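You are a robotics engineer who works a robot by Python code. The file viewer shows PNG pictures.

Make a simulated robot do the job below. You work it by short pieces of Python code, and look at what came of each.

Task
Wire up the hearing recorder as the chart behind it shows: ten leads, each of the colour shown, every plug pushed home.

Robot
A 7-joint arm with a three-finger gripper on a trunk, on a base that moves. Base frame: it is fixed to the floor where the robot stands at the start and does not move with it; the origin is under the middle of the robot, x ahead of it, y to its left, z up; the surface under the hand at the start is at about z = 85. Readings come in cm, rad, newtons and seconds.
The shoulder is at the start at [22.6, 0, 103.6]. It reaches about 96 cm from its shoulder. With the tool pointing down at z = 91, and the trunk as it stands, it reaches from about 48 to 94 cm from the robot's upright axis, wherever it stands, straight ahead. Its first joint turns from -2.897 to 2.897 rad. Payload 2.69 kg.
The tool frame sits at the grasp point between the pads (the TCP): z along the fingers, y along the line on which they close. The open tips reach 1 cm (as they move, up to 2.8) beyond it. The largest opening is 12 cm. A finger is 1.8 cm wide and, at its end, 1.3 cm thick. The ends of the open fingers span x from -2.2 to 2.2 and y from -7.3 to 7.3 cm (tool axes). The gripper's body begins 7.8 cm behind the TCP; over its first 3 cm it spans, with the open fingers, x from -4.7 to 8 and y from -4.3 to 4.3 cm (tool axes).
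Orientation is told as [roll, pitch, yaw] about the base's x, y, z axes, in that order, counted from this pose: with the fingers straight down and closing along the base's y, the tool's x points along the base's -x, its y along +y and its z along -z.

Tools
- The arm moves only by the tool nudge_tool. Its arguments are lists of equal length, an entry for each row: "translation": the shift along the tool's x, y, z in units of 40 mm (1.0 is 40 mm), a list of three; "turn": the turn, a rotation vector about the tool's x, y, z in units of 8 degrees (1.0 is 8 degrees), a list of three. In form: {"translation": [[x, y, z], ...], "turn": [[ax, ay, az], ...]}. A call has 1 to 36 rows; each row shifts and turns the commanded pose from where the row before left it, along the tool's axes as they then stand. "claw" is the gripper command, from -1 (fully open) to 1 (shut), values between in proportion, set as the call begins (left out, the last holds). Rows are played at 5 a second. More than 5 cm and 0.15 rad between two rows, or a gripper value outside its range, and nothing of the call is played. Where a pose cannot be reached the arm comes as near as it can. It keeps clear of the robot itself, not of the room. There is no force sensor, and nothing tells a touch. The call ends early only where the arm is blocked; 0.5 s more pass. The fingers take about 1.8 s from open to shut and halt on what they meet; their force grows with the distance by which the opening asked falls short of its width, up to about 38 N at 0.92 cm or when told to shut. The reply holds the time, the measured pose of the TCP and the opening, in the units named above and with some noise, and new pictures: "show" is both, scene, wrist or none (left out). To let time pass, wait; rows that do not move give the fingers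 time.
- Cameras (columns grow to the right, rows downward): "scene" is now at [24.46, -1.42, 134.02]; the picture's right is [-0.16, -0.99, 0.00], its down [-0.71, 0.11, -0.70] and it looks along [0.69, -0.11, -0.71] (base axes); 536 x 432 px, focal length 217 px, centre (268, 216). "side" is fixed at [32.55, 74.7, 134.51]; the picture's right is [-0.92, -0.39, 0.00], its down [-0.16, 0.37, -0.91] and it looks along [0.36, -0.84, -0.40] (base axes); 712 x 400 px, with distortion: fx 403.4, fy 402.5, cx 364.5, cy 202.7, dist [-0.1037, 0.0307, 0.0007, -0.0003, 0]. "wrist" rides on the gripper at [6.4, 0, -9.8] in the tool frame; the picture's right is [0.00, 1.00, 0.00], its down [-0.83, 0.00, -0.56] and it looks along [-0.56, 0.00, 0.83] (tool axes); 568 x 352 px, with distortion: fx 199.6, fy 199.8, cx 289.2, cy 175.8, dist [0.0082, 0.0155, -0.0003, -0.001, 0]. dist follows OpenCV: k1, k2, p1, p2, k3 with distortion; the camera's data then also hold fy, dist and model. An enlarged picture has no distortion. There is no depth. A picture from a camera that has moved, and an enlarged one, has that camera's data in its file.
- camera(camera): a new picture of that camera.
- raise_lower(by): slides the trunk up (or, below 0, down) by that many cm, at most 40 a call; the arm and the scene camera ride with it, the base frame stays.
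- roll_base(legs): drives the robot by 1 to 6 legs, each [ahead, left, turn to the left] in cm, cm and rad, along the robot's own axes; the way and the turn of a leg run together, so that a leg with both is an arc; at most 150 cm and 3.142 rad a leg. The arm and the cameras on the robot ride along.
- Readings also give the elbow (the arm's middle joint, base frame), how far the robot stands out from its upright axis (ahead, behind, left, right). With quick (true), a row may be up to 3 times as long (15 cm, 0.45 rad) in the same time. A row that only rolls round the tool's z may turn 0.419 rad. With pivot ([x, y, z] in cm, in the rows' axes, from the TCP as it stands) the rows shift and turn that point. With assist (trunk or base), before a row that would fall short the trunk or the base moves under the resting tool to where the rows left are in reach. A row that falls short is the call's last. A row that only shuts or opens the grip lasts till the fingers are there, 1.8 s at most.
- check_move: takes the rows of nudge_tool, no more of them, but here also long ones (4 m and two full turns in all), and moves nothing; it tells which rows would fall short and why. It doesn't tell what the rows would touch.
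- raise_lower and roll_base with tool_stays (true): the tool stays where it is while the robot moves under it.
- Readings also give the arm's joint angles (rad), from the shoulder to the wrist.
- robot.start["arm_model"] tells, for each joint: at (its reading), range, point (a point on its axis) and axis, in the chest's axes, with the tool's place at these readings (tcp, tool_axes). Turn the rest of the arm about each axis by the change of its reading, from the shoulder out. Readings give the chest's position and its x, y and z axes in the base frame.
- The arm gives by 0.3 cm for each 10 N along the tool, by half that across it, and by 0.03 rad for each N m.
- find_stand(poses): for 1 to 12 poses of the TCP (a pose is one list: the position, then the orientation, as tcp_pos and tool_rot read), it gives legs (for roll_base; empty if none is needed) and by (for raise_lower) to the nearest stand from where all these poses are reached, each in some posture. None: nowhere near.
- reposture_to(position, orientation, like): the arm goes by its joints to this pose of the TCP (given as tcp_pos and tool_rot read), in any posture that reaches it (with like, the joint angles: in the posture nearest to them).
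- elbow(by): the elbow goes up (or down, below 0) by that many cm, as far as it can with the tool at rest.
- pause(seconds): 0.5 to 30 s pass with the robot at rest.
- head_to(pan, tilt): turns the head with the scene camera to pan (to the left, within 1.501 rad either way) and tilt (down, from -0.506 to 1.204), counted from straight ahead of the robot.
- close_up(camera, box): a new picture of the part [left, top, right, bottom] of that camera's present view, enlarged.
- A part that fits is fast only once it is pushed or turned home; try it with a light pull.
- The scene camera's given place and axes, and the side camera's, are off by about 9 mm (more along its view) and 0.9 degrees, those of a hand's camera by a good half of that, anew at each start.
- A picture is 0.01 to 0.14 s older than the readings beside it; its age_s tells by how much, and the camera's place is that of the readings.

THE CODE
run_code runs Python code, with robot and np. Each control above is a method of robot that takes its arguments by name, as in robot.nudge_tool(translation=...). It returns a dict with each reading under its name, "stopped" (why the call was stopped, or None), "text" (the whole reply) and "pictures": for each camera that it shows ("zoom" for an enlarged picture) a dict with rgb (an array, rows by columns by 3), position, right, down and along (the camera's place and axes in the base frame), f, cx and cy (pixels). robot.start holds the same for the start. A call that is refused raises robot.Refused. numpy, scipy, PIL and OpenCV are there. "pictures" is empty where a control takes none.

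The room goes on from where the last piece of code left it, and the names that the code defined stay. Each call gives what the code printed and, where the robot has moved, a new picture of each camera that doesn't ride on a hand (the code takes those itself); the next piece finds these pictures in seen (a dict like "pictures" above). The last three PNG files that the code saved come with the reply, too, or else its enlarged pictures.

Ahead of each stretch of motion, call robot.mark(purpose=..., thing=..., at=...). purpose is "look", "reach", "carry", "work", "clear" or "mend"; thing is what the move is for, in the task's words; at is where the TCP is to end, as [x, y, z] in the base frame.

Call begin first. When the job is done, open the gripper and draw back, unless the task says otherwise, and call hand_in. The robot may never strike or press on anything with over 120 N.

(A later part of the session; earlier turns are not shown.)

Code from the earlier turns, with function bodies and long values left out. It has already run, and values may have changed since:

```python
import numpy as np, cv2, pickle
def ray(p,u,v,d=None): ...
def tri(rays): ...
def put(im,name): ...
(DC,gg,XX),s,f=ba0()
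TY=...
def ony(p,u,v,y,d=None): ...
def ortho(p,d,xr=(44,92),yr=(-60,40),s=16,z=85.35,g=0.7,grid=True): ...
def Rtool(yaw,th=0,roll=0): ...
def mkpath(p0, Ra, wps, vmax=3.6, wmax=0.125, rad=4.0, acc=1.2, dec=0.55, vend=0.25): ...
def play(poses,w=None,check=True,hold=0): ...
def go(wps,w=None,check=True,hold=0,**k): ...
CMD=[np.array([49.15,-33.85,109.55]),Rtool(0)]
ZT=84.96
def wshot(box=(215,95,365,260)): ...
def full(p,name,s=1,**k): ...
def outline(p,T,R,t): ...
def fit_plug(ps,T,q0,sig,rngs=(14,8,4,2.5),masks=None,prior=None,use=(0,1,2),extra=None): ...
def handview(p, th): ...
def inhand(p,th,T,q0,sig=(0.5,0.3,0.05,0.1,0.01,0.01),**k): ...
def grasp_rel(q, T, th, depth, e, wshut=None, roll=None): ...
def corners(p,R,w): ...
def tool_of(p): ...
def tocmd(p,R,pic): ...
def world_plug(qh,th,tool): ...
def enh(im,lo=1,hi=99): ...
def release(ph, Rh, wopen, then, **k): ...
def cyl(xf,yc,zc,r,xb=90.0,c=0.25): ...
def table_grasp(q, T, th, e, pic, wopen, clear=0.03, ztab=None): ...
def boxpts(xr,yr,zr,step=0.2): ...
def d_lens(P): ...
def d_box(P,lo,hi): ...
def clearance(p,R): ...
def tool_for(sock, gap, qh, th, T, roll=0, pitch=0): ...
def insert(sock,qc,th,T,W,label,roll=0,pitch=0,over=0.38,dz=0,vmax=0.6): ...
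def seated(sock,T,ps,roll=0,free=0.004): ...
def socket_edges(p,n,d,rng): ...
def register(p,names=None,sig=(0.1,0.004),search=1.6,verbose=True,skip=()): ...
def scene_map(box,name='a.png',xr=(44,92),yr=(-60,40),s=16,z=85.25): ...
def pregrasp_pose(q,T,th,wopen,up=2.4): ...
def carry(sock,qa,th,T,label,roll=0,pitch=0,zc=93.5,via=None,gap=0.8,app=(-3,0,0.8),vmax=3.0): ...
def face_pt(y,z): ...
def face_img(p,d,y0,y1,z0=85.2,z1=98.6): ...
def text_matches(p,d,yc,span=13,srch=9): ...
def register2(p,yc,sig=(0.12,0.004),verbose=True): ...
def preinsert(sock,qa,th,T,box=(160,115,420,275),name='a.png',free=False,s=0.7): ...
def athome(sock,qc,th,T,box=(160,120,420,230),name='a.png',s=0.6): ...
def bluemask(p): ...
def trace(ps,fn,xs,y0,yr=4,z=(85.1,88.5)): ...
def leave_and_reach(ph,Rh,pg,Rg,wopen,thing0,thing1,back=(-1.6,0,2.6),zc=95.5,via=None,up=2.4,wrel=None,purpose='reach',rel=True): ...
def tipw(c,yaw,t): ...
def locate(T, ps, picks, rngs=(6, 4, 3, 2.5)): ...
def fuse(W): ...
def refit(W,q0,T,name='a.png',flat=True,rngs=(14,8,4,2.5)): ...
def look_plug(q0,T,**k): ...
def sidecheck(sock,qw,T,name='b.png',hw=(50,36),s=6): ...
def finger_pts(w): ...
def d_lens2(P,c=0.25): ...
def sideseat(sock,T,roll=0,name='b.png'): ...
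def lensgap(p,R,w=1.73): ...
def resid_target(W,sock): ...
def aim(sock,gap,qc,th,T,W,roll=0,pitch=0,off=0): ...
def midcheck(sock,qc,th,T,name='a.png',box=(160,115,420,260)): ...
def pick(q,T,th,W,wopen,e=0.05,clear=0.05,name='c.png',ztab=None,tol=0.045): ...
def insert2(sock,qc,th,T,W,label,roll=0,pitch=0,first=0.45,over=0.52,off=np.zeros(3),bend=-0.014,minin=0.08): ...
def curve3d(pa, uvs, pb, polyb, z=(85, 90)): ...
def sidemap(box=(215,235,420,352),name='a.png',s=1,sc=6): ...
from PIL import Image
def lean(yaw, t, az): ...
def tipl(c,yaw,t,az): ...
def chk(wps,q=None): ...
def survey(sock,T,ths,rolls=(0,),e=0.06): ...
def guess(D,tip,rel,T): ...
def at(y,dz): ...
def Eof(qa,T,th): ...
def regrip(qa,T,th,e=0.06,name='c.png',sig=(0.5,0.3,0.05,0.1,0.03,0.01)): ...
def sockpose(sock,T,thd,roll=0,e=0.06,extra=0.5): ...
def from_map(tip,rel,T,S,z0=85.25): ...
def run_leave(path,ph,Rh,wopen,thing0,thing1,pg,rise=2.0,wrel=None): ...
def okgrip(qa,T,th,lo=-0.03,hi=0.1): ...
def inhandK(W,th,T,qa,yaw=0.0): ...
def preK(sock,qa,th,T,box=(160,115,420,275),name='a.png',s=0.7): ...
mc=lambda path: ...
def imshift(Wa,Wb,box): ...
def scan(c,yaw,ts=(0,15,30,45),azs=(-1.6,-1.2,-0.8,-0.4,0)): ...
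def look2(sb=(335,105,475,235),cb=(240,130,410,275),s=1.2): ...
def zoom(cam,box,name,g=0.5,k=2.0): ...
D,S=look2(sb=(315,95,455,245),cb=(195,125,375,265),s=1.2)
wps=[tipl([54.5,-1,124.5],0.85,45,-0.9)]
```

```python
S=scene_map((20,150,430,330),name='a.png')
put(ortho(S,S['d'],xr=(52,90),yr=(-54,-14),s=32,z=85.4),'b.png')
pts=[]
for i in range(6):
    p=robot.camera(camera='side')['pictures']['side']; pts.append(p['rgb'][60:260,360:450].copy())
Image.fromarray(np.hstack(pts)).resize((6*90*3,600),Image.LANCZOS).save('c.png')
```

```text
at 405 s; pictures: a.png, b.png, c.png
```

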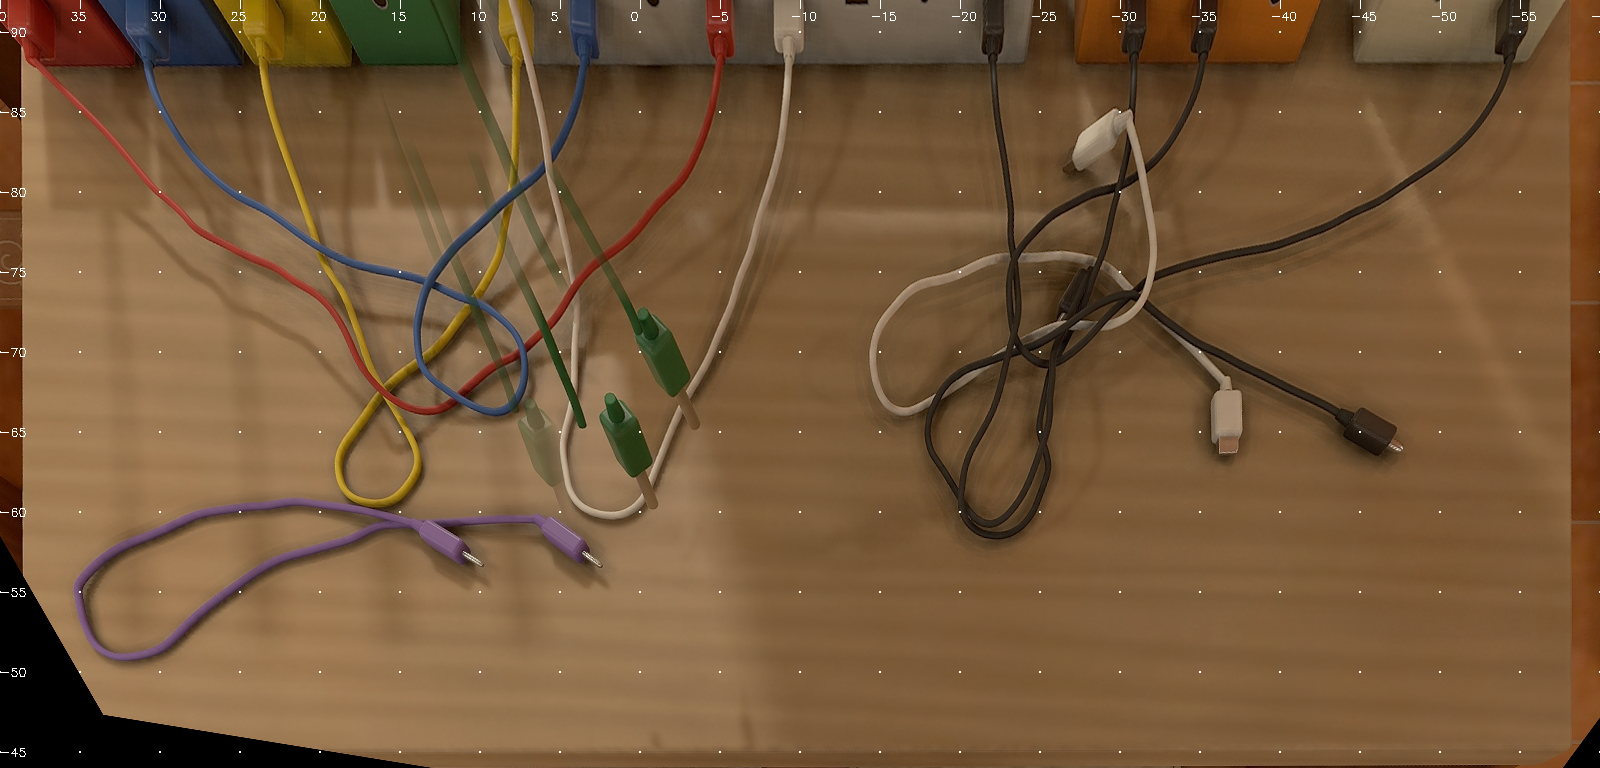

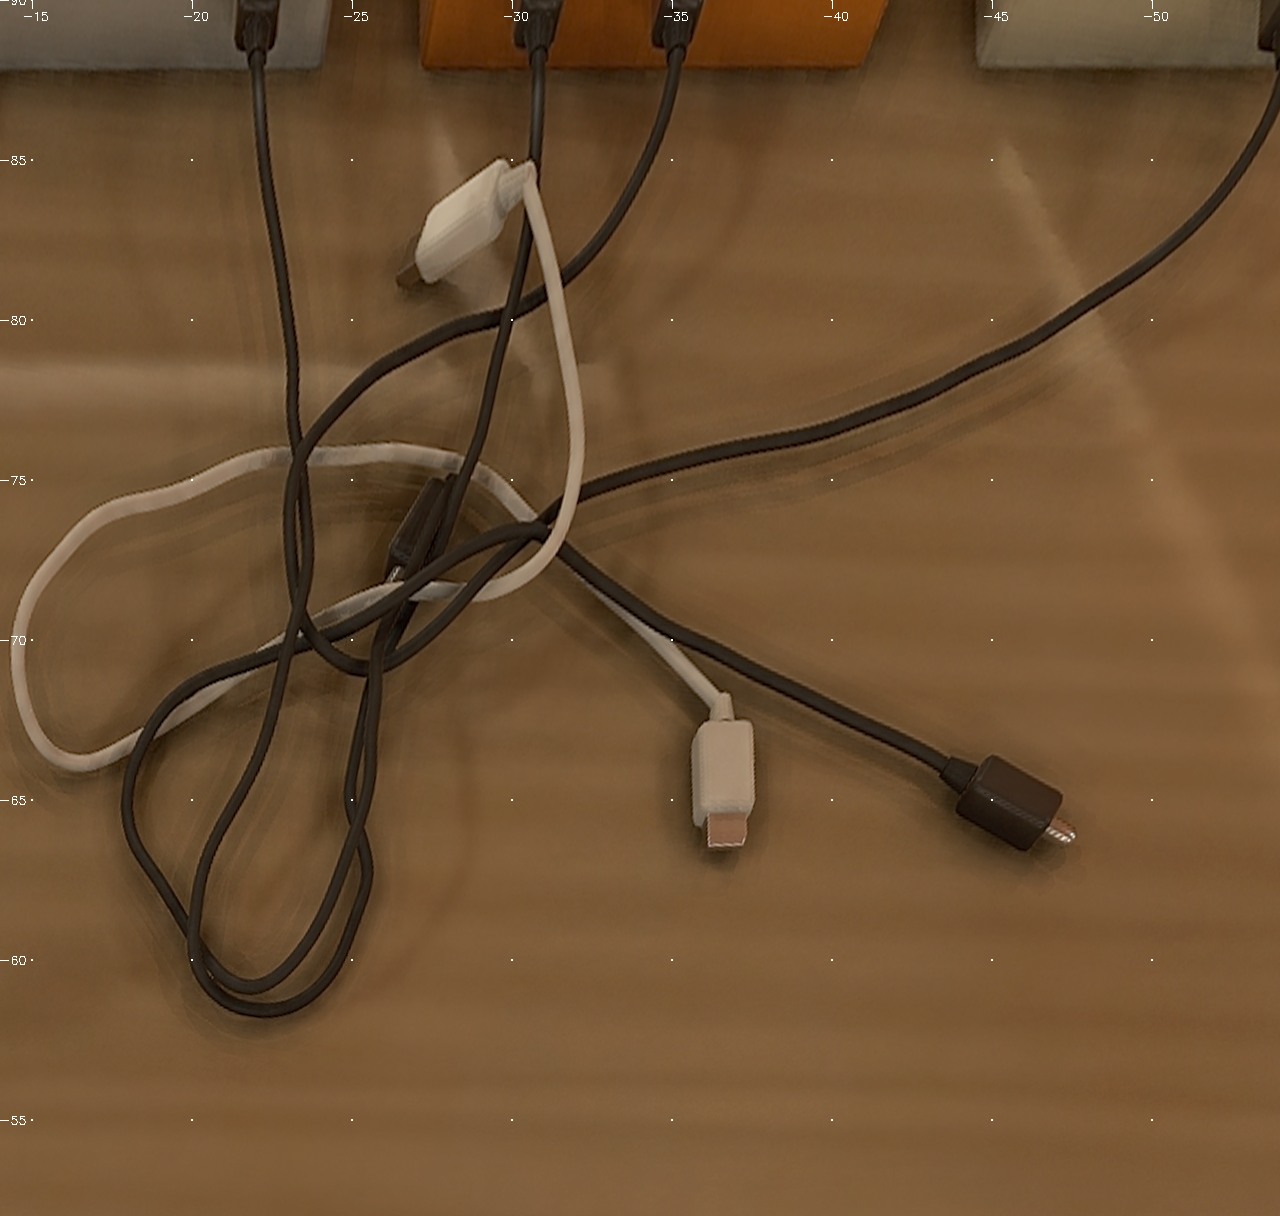

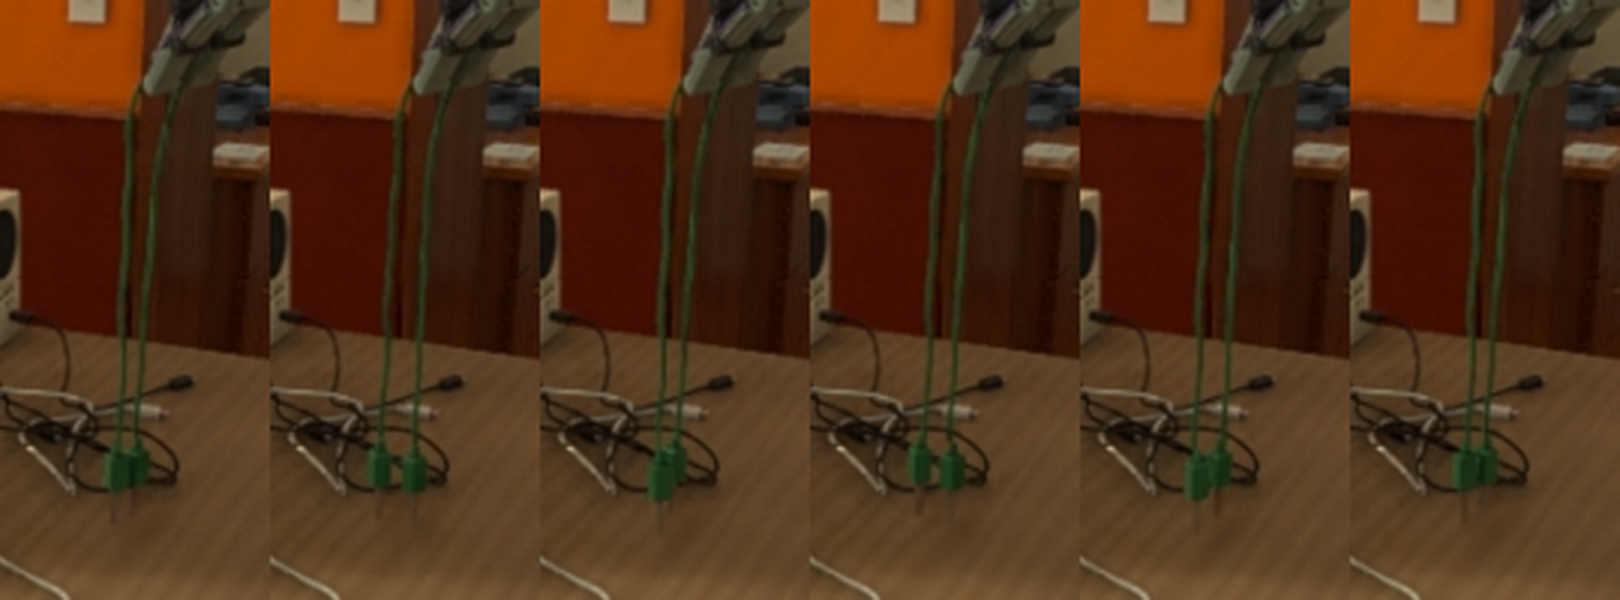

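```python
p=robot.camera(camera='side')['pictures']['side']; print(ony(p,402,233,-1.5,DC['D']))
wps=[tipl([54,-4,123],0.3,45,-0.7),tipl([53,-6,121.8],-0.3,45,-0.5)]
chk(wps)
robot.mark(purpose='carry',thing='green lead, laid down with its plugs apart',at=[51,-38,88.2])
r=go(wps,vmax=0.7,wmax=0.09,rad=3,acc=0.15,dec=0.15,vend=0.1)
pts=[];P=[]
for i in range(3):
    a=zoom('side',(385,200,445,262),'b.png',g=0.7,k=1); b=zoom('scene',(180,225,260,290),'a.png',g=0.7,k=1); P.append((a,b))
Image.fromarray(np.vstack([np.hstack([cv2.resize(a['rgb'],(712,398)),cv2.resize(b['rgb'],(494,398))]) for a,b in P])).save('c.png')
```

```text
[56.501 -1.5   92.023]
[ 52.9  -3.1 124.4] [-1.61  1.72  0.5   1.92 -2.28 -1.66 -1.04] 0.0 0.35
[ 51.8  -5.3 123.2] [-1.66  1.74  0.45  2.07 -2.21 -1.6  -0.49] 0.0 0.4
t 413.9 tcp [ 51.67  -5.36 123.52] err [-0.089 -0.038  0.306] rot err [-0.001  0.001  0.002] w 0.22 q [-1.51  1.67  0.37  2.08 -2.12 -1.74 -0.59]
at 419 s; pictures: scene, side, b.png, a.png, c.png
```

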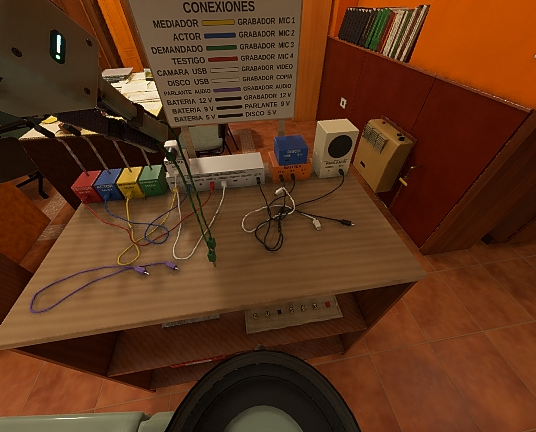

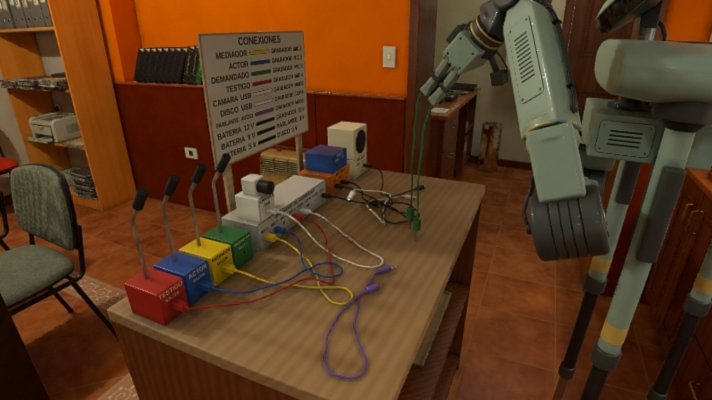

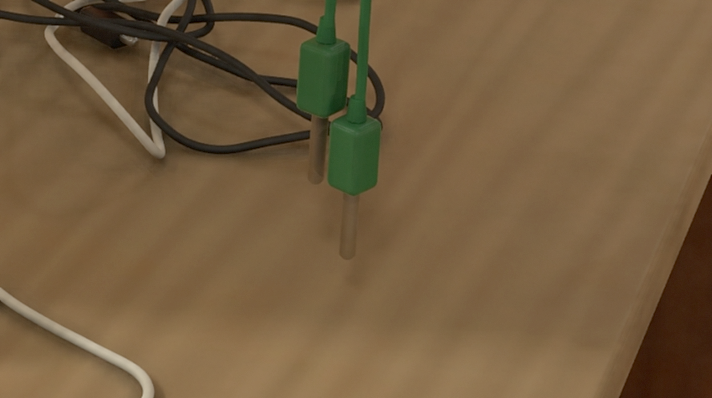

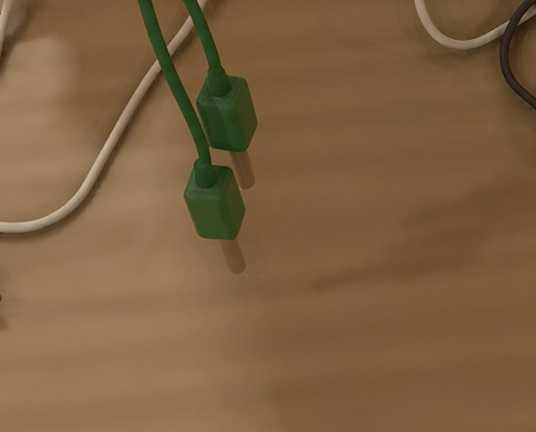

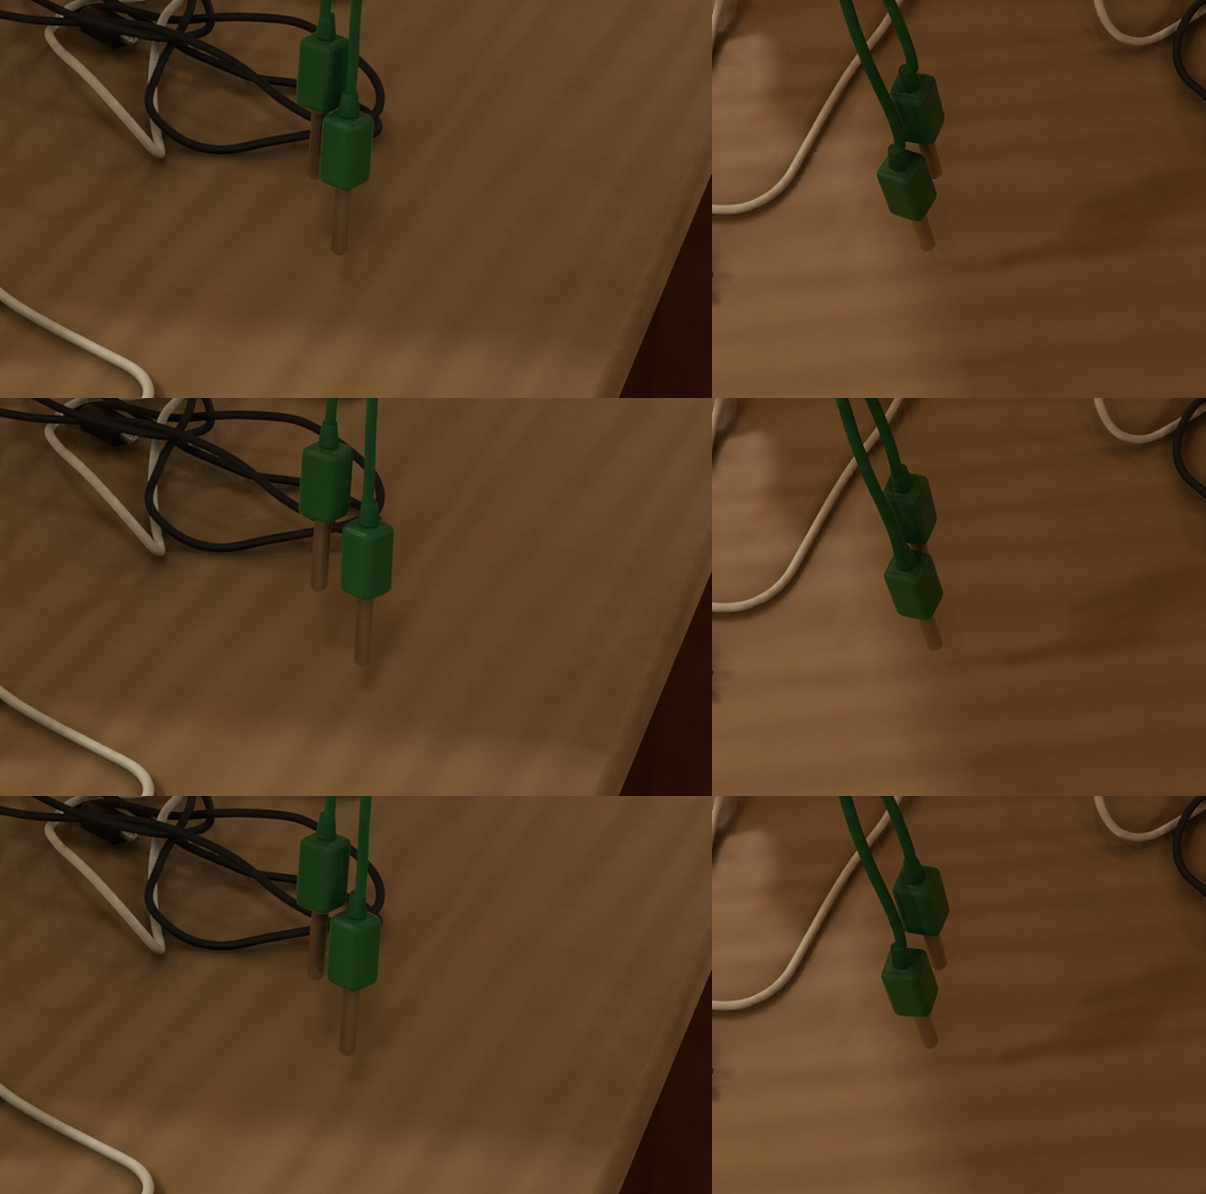

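```python
a,b=P[2]
for u,v in (((347,258),(237,272)),((316,183),(247,188))):
    print(tri([ray(a,*u,DC['D']),ray(b,*v,DC['S'])]))
```

```text
(array([55.061, -6.991, 87.504]), [0.21, 0.21])
(array([56.763, -7.794, 90.01 ]), [0.06, 0.06])
at 419 s; pictures: none, as the robot has not moved
```

```python
wps=[tipl([51,-1.5,120.2],-0.3,45,-0.5),tipl([53.3,-4.2,118.2],-0.3,45,-0.5),tipl([55.6,-7.2,116.5],-0.3,43,-0.55),tipl([55.2,-15,112.5],-0.3,34,-0.7),tipl([53.5,-25.5,104],-0.3,20,-0.9),tipl([52.2,-34.5,93],-0.3,6,-1.0),tipl([51.8,-37.5,86.2],-0.3,0,0)]
chk(wps)
p1=mkpath(CMD[0],CMD[1],wps[:4],vmax=0.9,wmax=0.1,rad=2,acc=0.15,dec=0.9,vend=0.9)
p2=mkpath(*p1[-1],wps[4:],vmax=1.9,wmax=0.1,rad=5,acc=0.95,dec=0.4)
print(len(p1),len(p2))
r=play(p1+p2)
S=scene_map((120,190,400,330),name='a.png',xr=(44,80),yr=(-50,16),s=22)
D=sidemap(box=(360,190,490,300),name='b.png',s=1.3)
```

```text
[ 49.8  -0.8 121.6] [-1.78  1.66  0.48  2.07 -2.25 -1.62 -0.35] 0.0 0.39
[ 52.1  -3.5 119.6] [-1.72  1.66  0.51  2.14 -2.18 -1.57 -0.43] 0.0 0.42
[ 54.4  -6.5 118. ] [-1.63  1.67  0.57  2.16 -2.14 -1.54 -0.52] 0.0 0.4
[ 54.3 -14.3 114.2] [-1.43  1.74  0.63  2.23 -2.16 -1.57 -0.76] 0.0 0.34
[ 53.1 -25.  105.9] [-1.06  1.8   0.84  2.31 -2.09 -1.6  -1.13] 0.0 0.25
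[ 52.1 -34.3  95. ] [-0.64  1.8   1.21  2.29 -1.92 -1.6  -1.4 ] 0.0 0.28
[ 51.8 -37.5  88.2] [-0.48  1.77  1.42  2.23 -1.82 -1.57 -1.47] 0.0 0.33
25 22
t 429.6 tcp [ 52.68 -28.38 101.89] err [-0.04  -0.051 -0.075] rot err [ 0.004 -0.005  0.003] w 0.22 q [-0.99  1.9   0.99  2.33 -2.06 -1.5  -1.2 ] 
t 432.0 tcp [ 51.73 -37.59  88.24] err [-0.07 -0.09  0.04] rot err [ 0.003 -0.005  0.002] w 0.22 q [-0.49  1.83  1.44  2.24 -1.84 -1.51 -1.46] 
no sockets []
at 432 s; pictures: scene, side, a.png, b.png
```

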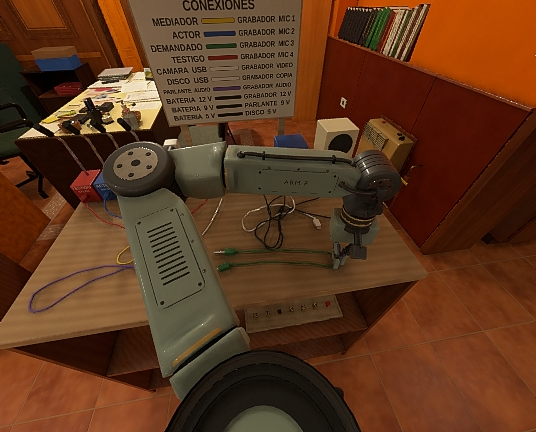

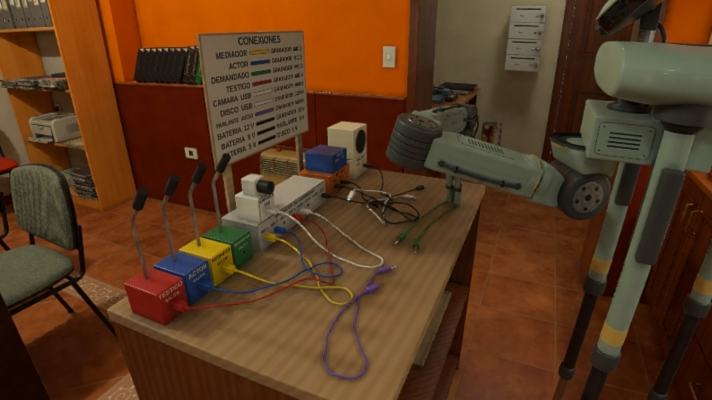

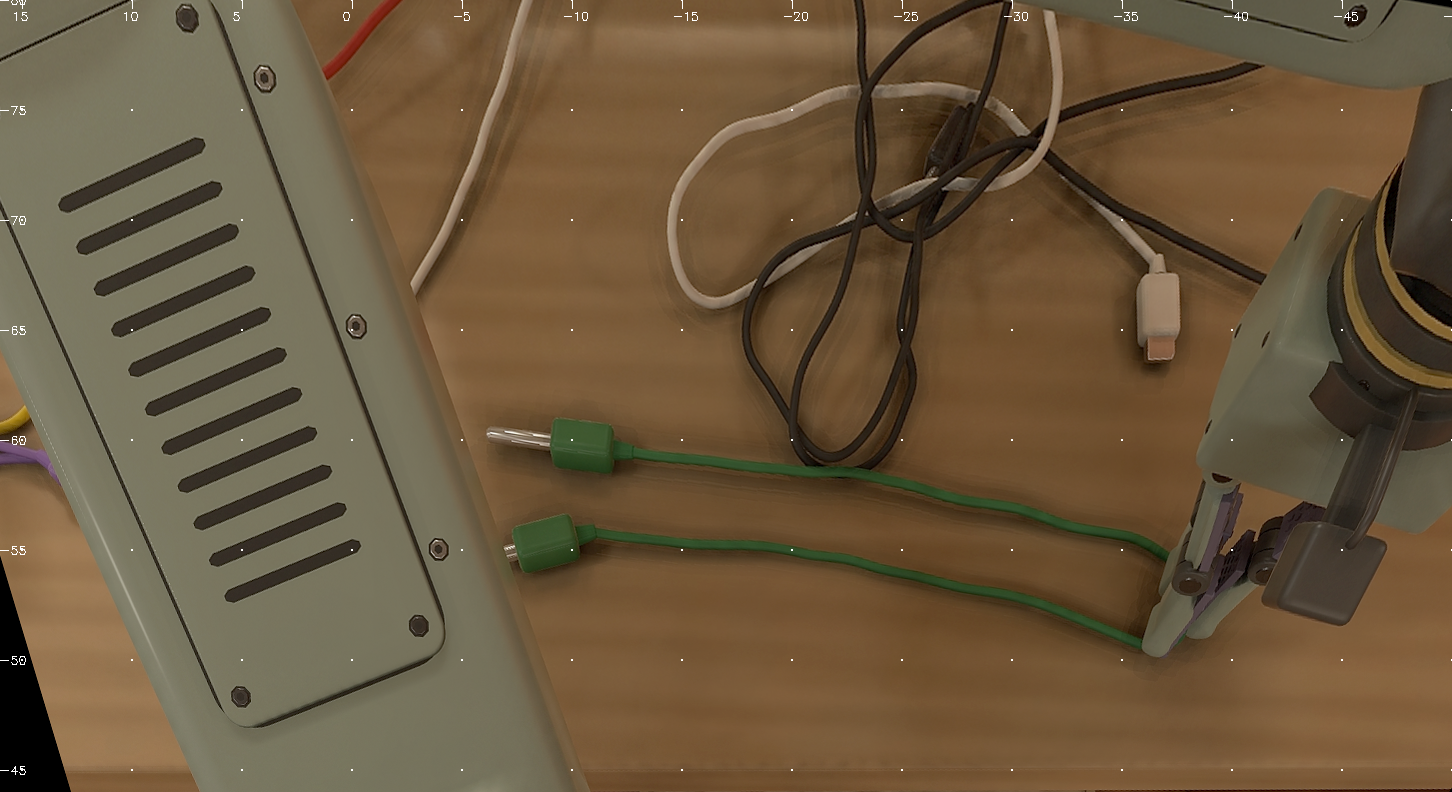

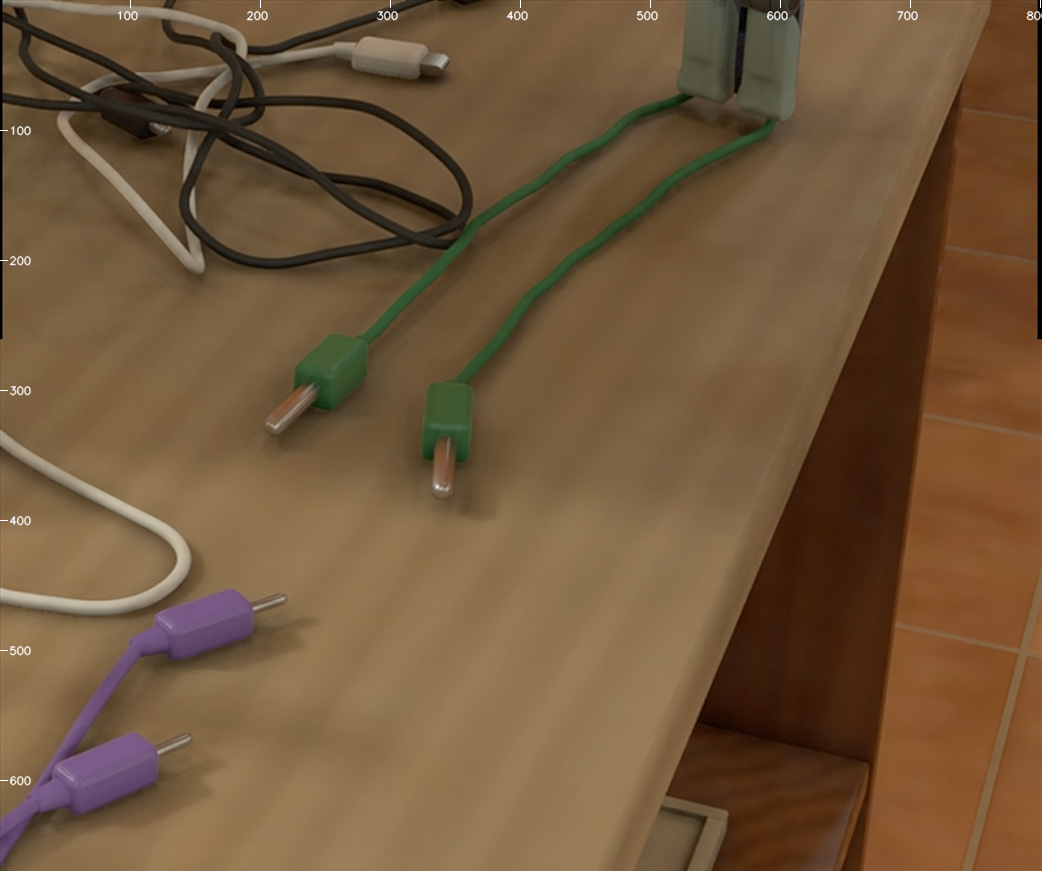

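```python
T=TY['J']; th=np.radians(12); wopen=T['W']+1.0
q0=from_map((60.25,-6.15),(59.45,-12.7),T,S)
q0,inf=fit_plug([S],T,q0,(1,1,0.02,0.3,0.01,0.01),rngs=(6,4,2.5)); print(q0,inf)
pg,Rg=pregrasp_pose(q0,T,th,wopen); chk([(pg,Rg),(pg+[0,-3,6],Rg)])
q2=guess(D,(340,378),(352,292),T); chk([pregrasp_pose(q2,T,np.radians(9),wopen)]); print(q2)
r=leave_and_reach(CMD[0].copy(),CMD[1].copy(),pg,Rg,wopen,'green lead','green plug for MIC 3',back=(0.4,0.4,3.4),zc=94.5,up=2.4,wrel=1.6,rel=False)
W,q=look_plug(q0,T)
```

```text
len 6.54 model 6.57
[59.563 -9.169 85.696  1.449  0.    -0.   ] (127, 0.11)
[ 59.2 -11.9  88.2] [-1.12  1.88  1.48  2.27 -1.76 -1.62 -2.6 ] 0.0 0.29
[ 59.2 -14.9  94.2] [-1.05  1.96  1.35  2.2  -1.91 -1.69 -2.63] 0.0 0.21
len 7.028113227366478 model 6.567701526697853
[ 55.3 -10.6  88.1] [-1.24  1.93  1.47  2.35 -1.86 -1.54 -2.89] 0.0 0.11
[54.695 -7.961 85.696  1.795  0.     0.   ]
t 433.9 tcp [ 52.03 -36.36  91.81] err [-0.102  0.016  0.003] rot err [ 0.001 -0.004 -0.002] w 1.61 q [-0.53  1.86  1.36  2.22 -1.92 -1.56 -1.42] 
t 438.1 tcp [ 59.29 -12.07  90.52] err [ 0.064 -0.147 -0.044] rot err [ 0.001 -0.003  0.001] w 2.48 q [-1.13  1.9   1.43  2.25 -1.8  -1.65 -2.58] 
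tool by camera - cmd [ 0.143 -0.088 -0.029] [ 2.249 -3.253  5.659]
plug [59.614 -8.941 85.687  1.449  0.001 -0.003] moved [ 0.051  0.228 -0.009  0.     0.001 -0.003] (328, 0.16) low 84.952
at 438 s; pictures: scene, side, a.png
```

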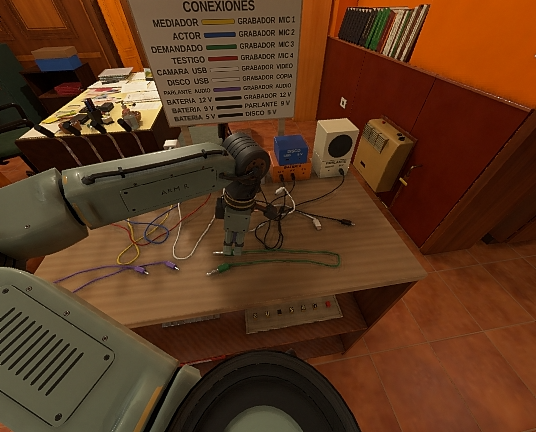

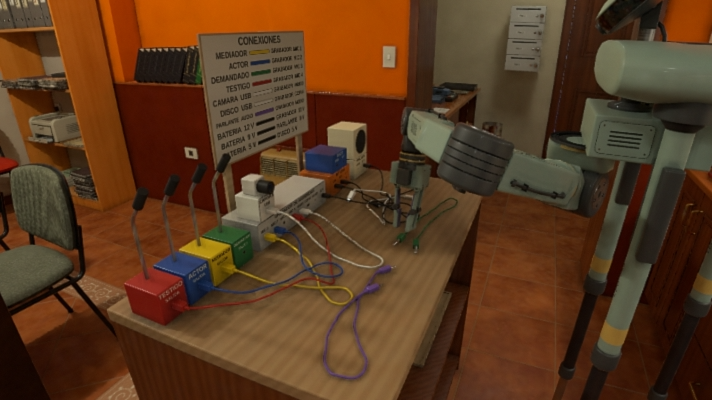

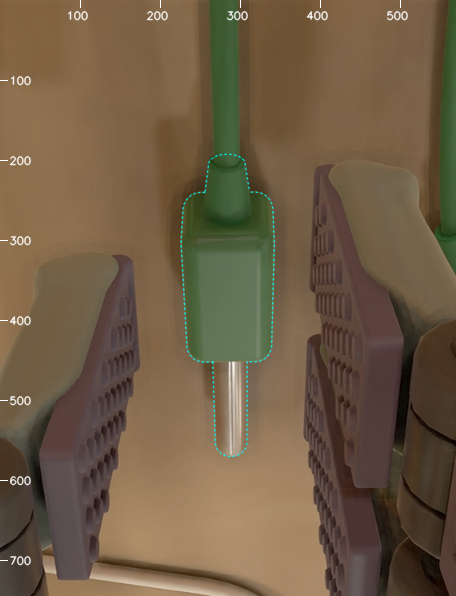

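```python
qa=pick(q,T,th,W,wopen,e=0.04,clear=0.02)
RO=np.radians(8)
if okgrip(qa,T,th,hi=0.13):
    r=carry('M3',qa,th,T,'green plug to GRABADOR MIC 3',roll=RO,via=[([69,-6.5,93.0],0.55)],vmax=2.6)
    W,qc,qw=preinsert('M3',qa,th,T)
    _=sidecheck('M3',qw,T)
    print(clearance(*tool_for('M3',-T['pl'],qc,th,T,roll=RO)))
```

```text
depth 0.19
t 439.4 tcp [ 59.32 -11.66  88.22] err [ 0.102 -0.056  0.052] rot err [0.006 0.002 0.001] w 2.48 q [-1.13  1.88  1.48  2.26 -1.76 -1.62 -2.59] 
tool by camera - cmd [0.096 0.127 0.106] [4.534 0.304 5.602]
open: vs plan [-0.143 -0.076 -0.073 -0.003 -0.001  0.001] (274, 0.38) e -0.103
t 439.8 tcp [ 59.35 -11.85  88.24] err [ 0.099 -0.098  0.072] rot err [0.006 0.002 0.001] w 2.48 q [-1.12  1.88  1.48  2.26 -1.76 -1.62 -2.59] 
tool by camera - cmd [ 0.122 -0.113 -0.014] [7.287 2.338 4.902]
open: vs plan [ 0.015 -0.036 -0.053 -0.001 -0.    -0.002] (264, 0.32) e 0.055
t 440.8 tcp [ 59.35 -11.84  88.23] err [ 0.099 -0.088  0.062] rot err [0.006 0.005 0.001] w 1.53 q [-1.12  1.88  1.49  2.26 -1.76 -1.62 -2.59] 
tool by camera - cmd [ 0.119 -0.103 -0.014] [7.293 2.457 5.078]
in hand [ 2.837 -0.013 -2.519 -0.002  0.    -0.003] vs plan [ 0.081 -0.013 -0.061 -0.002  0.    -0.003] (261, 0.3) e 0.121
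grip ok True
t 445.2 tcp [81.61 -2.08 90.72] err [ 0.082 -0.024  0.11 ] rot err [ 0.005 -0.001 -0.001] w 1.53 q [-0.98  1.76  1.51  1.58 -1.52 -1.54 -0.6 ] 
tool by camera - cmd [ 0.171 -0.009  0.126] [ 4.575 -3.348  2.629]
no sockets ['M3']
reg [] [] labels 43 med 0.24 y -11.1 -0.9 [ 0.026 -0.102 -0.139] [ 0.28   1.306 -2.332]
in hand [ 2.865 -0.011 -2.549 -0.002 -0.001 -0.003] shift [ 0.028  0.003 -0.03   0.    -0.001 -0.   ] (346, 0.35) e 0.149
tool-cmd [-0.001  0.027  0.153] [ 3.812 -3.444  5.204]
tip-socket [-0.767  0.072  0.147] ypr [ 0.008 -0.004  0.143]
{'body': {'lens': 1.8}, 'box': {}, 'ring': {}}
at 445 s; pictures: scene, side, c.png, a.png, b.png
```

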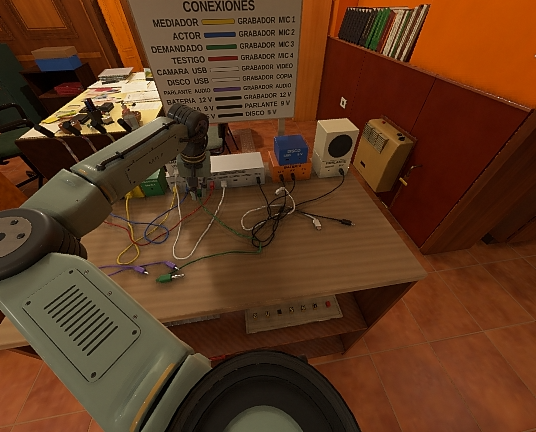

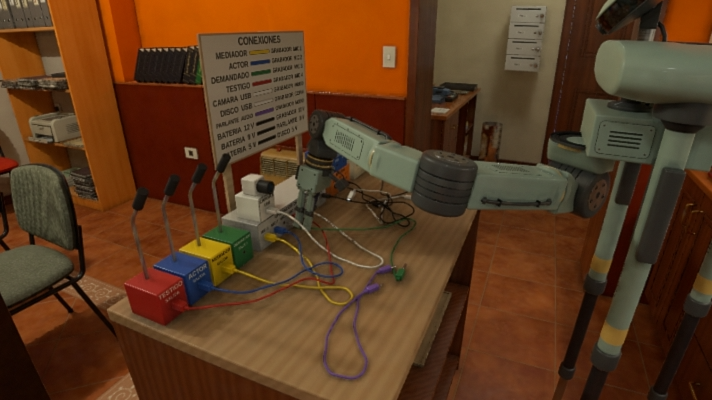

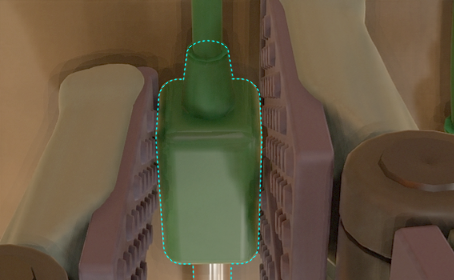

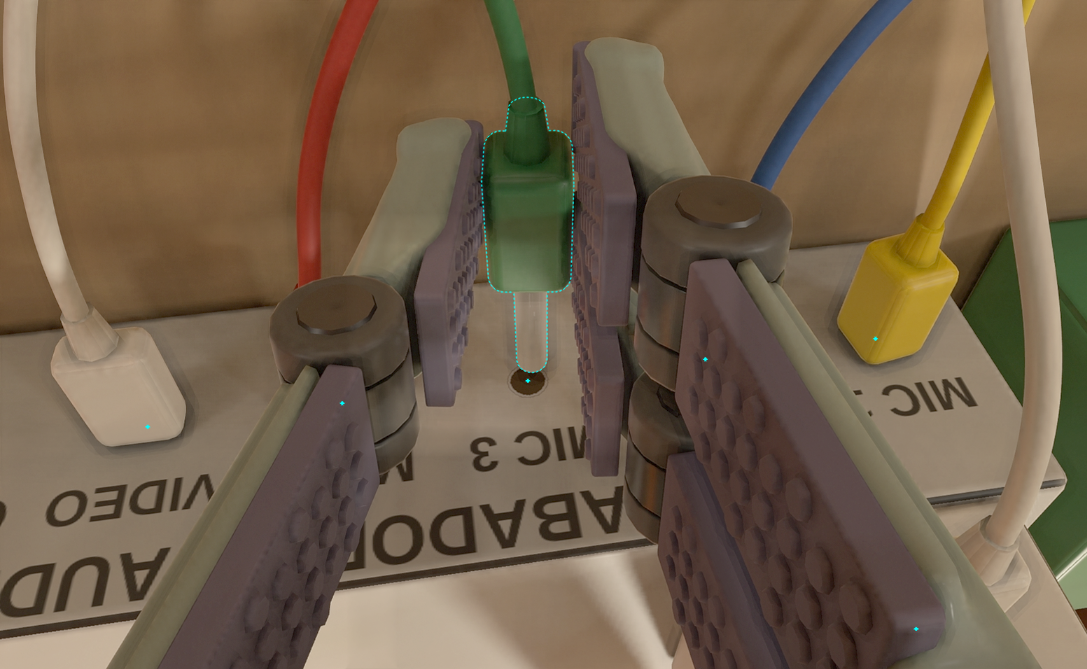

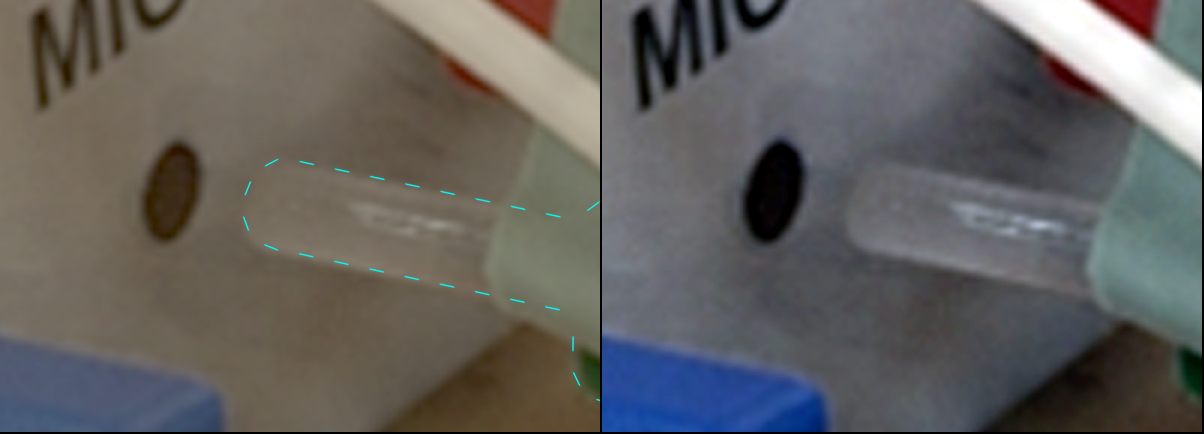

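```python
ph,Rh=insert('M3',qc,th,T,W,'push the green plug home in GRABADOR MIC 3',roll=RO,pitch=-0.008,over=0.55,dz=0.01)
W,qd,qw=athome('M3',qc,th,T)
S=scene_map((100,170,400,330),name='c.png',xr=(44,90),yr=(-40,22),s=20)
D=sidemap(box=(340,215,450,310),name='b.png',s=1.3)
```

```text
t 447.1 tcp [85.24 -2.07 90.75] err [-0.533  0.008  0.338] rot err [0.009 0.006 0.001] w 1.53 q [-0.88  1.74  1.52  1.41 -1.5  -1.55 -0.52] 
tool by camera - cmd [-0.404 -0.041  0.208] [8.558 4.826 3.556]
no sockets []
reg [] [] labels 29 med 0.29 y -9.9 3.9 [ 0.105 -0.096 -0.124] [-0.861 -1.893  0.988]
shift in hand [ 0.006 -0.01  -0.001 -0.001  0.001  0.   ] (246, 0.61)
tool-cmd [-0.554  0.036  0.245] [7.947 4.268 1.407]
face-socket [-0.015  0.     0.016] [-0.002  0.     0.144] {'body': {'lens': 1.83}}
M3 gap -0.007 [ 0.007  0.006 -0.003 -0.002  0.     0.001] (245, 0.52)
at 447 s; pictures: scene, side, a.png, c.png, b.png
```

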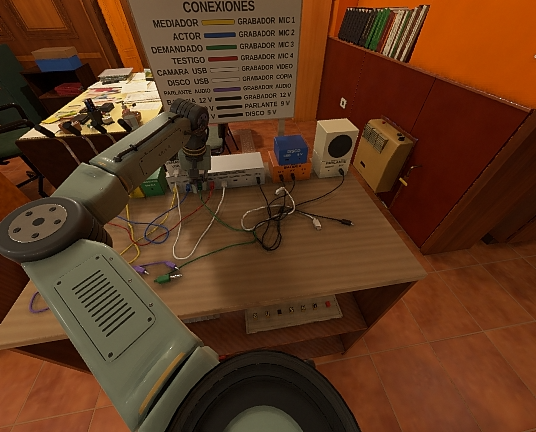

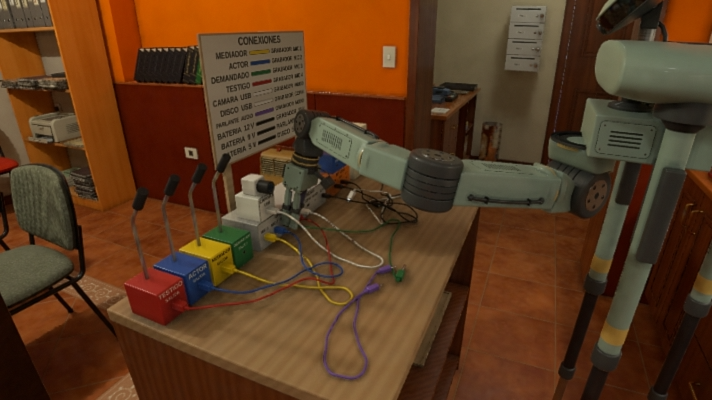

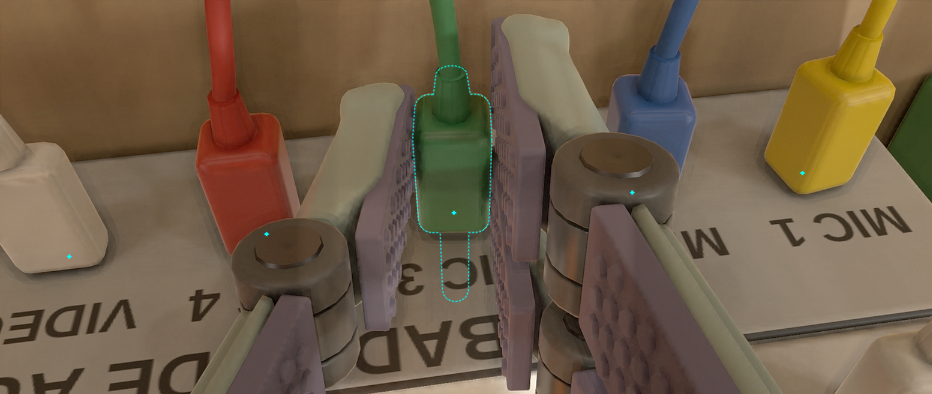

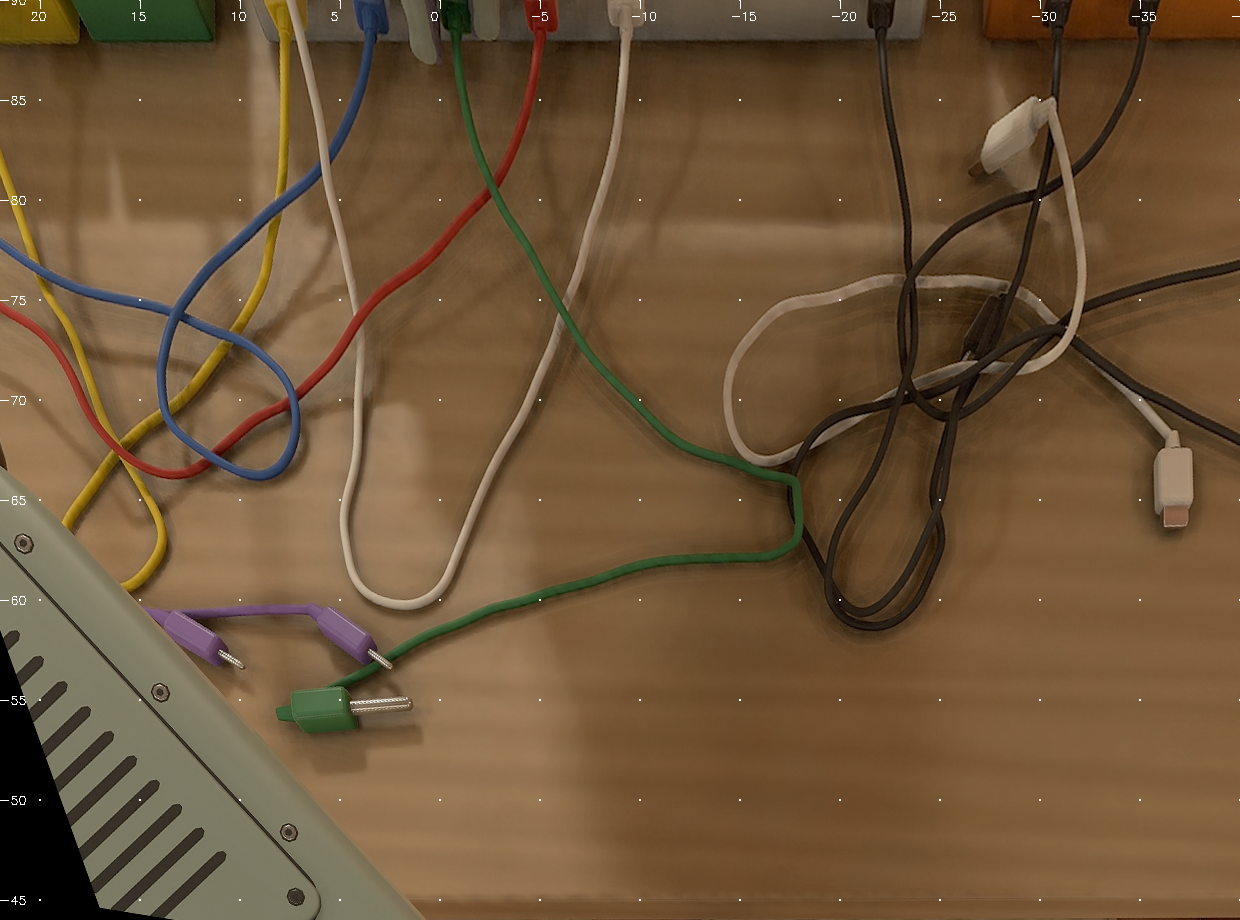

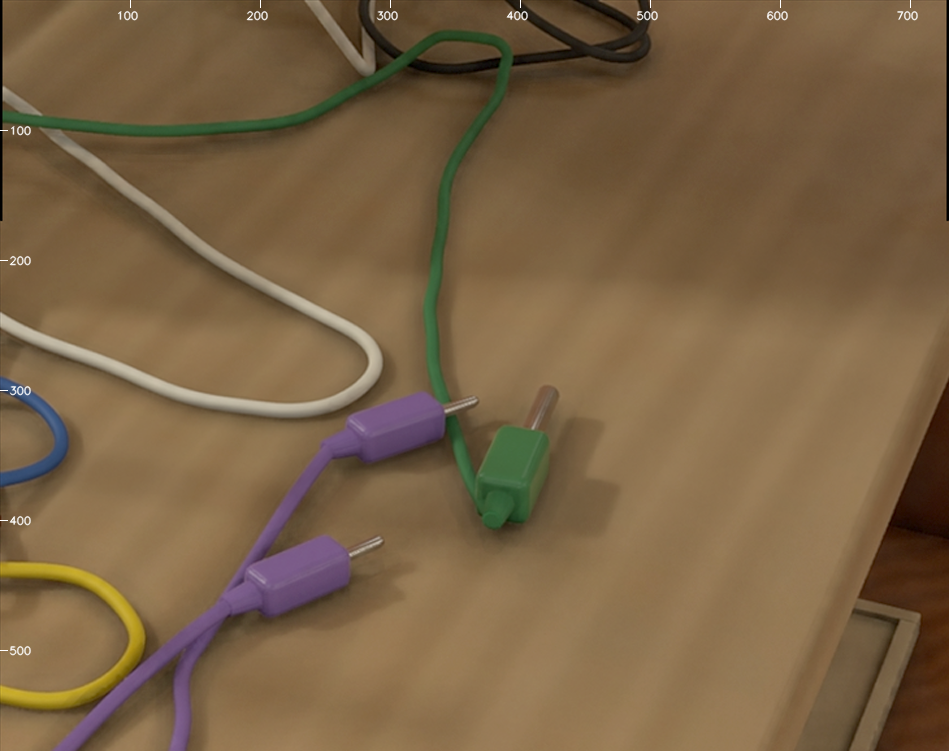

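```python
pg=np.array([60.35,-5.6,ZT+2.695-0.11]); Rg=Rtool(1.78,0); chk([(pg,Rg),(pg+[0,0,6],Rg)])
r=leave_and_reach(ph,Rh,pg,Rg,1.6,'green plug in MIC 3','green cord, to flip its doubled plug',back=(-2.6,-0.3,2.8),zc=96,up=2.6,wrel=2.2,purpose='mend')
_=sideseat('M3',T,roll=RO)
W=wshot((215,70,365,235)); fuse(W); full(W,'a.png',s=1,grid=100,g=0.7)
```

```text
[60.4 -5.6 87.5] [-1.36  1.81  1.48  2.18 -1.82 -1.51 -2.61] 0.0 0.35
[60.4 -5.6 93.5] [-1.37  1.88  1.35  2.13 -1.95 -1.59 -2.58] 0.0 0.28
t 448.8 tcp [82.24 -2.39 93.04] err [-0.244  0.002 -0.002] rot err [ 0.008 -0.004 -0.   ] w 2.2 q [-0.95  1.79  1.47  1.53 -1.54 -1.57 -0.58] 
t 453.1 tcp [60.38 -5.68 90.09] err [ 0.03  -0.08  -0.055] rot err [ 0.006  0.    -0.001] w 1.6 q [-1.36  1.83  1.42  2.16 -1.87 -1.55 -2.6 ] 
M3 gap -0.016 [ 0.016 -0.002  0.003 -0.     0.     0.009] (69, 0.23)
tool by camera - cmd [ 0.017 -0.169  0.031] [ 5.869 -0.856  5.093]
at 453 s; pictures: scene, side, b.png, a.png
```

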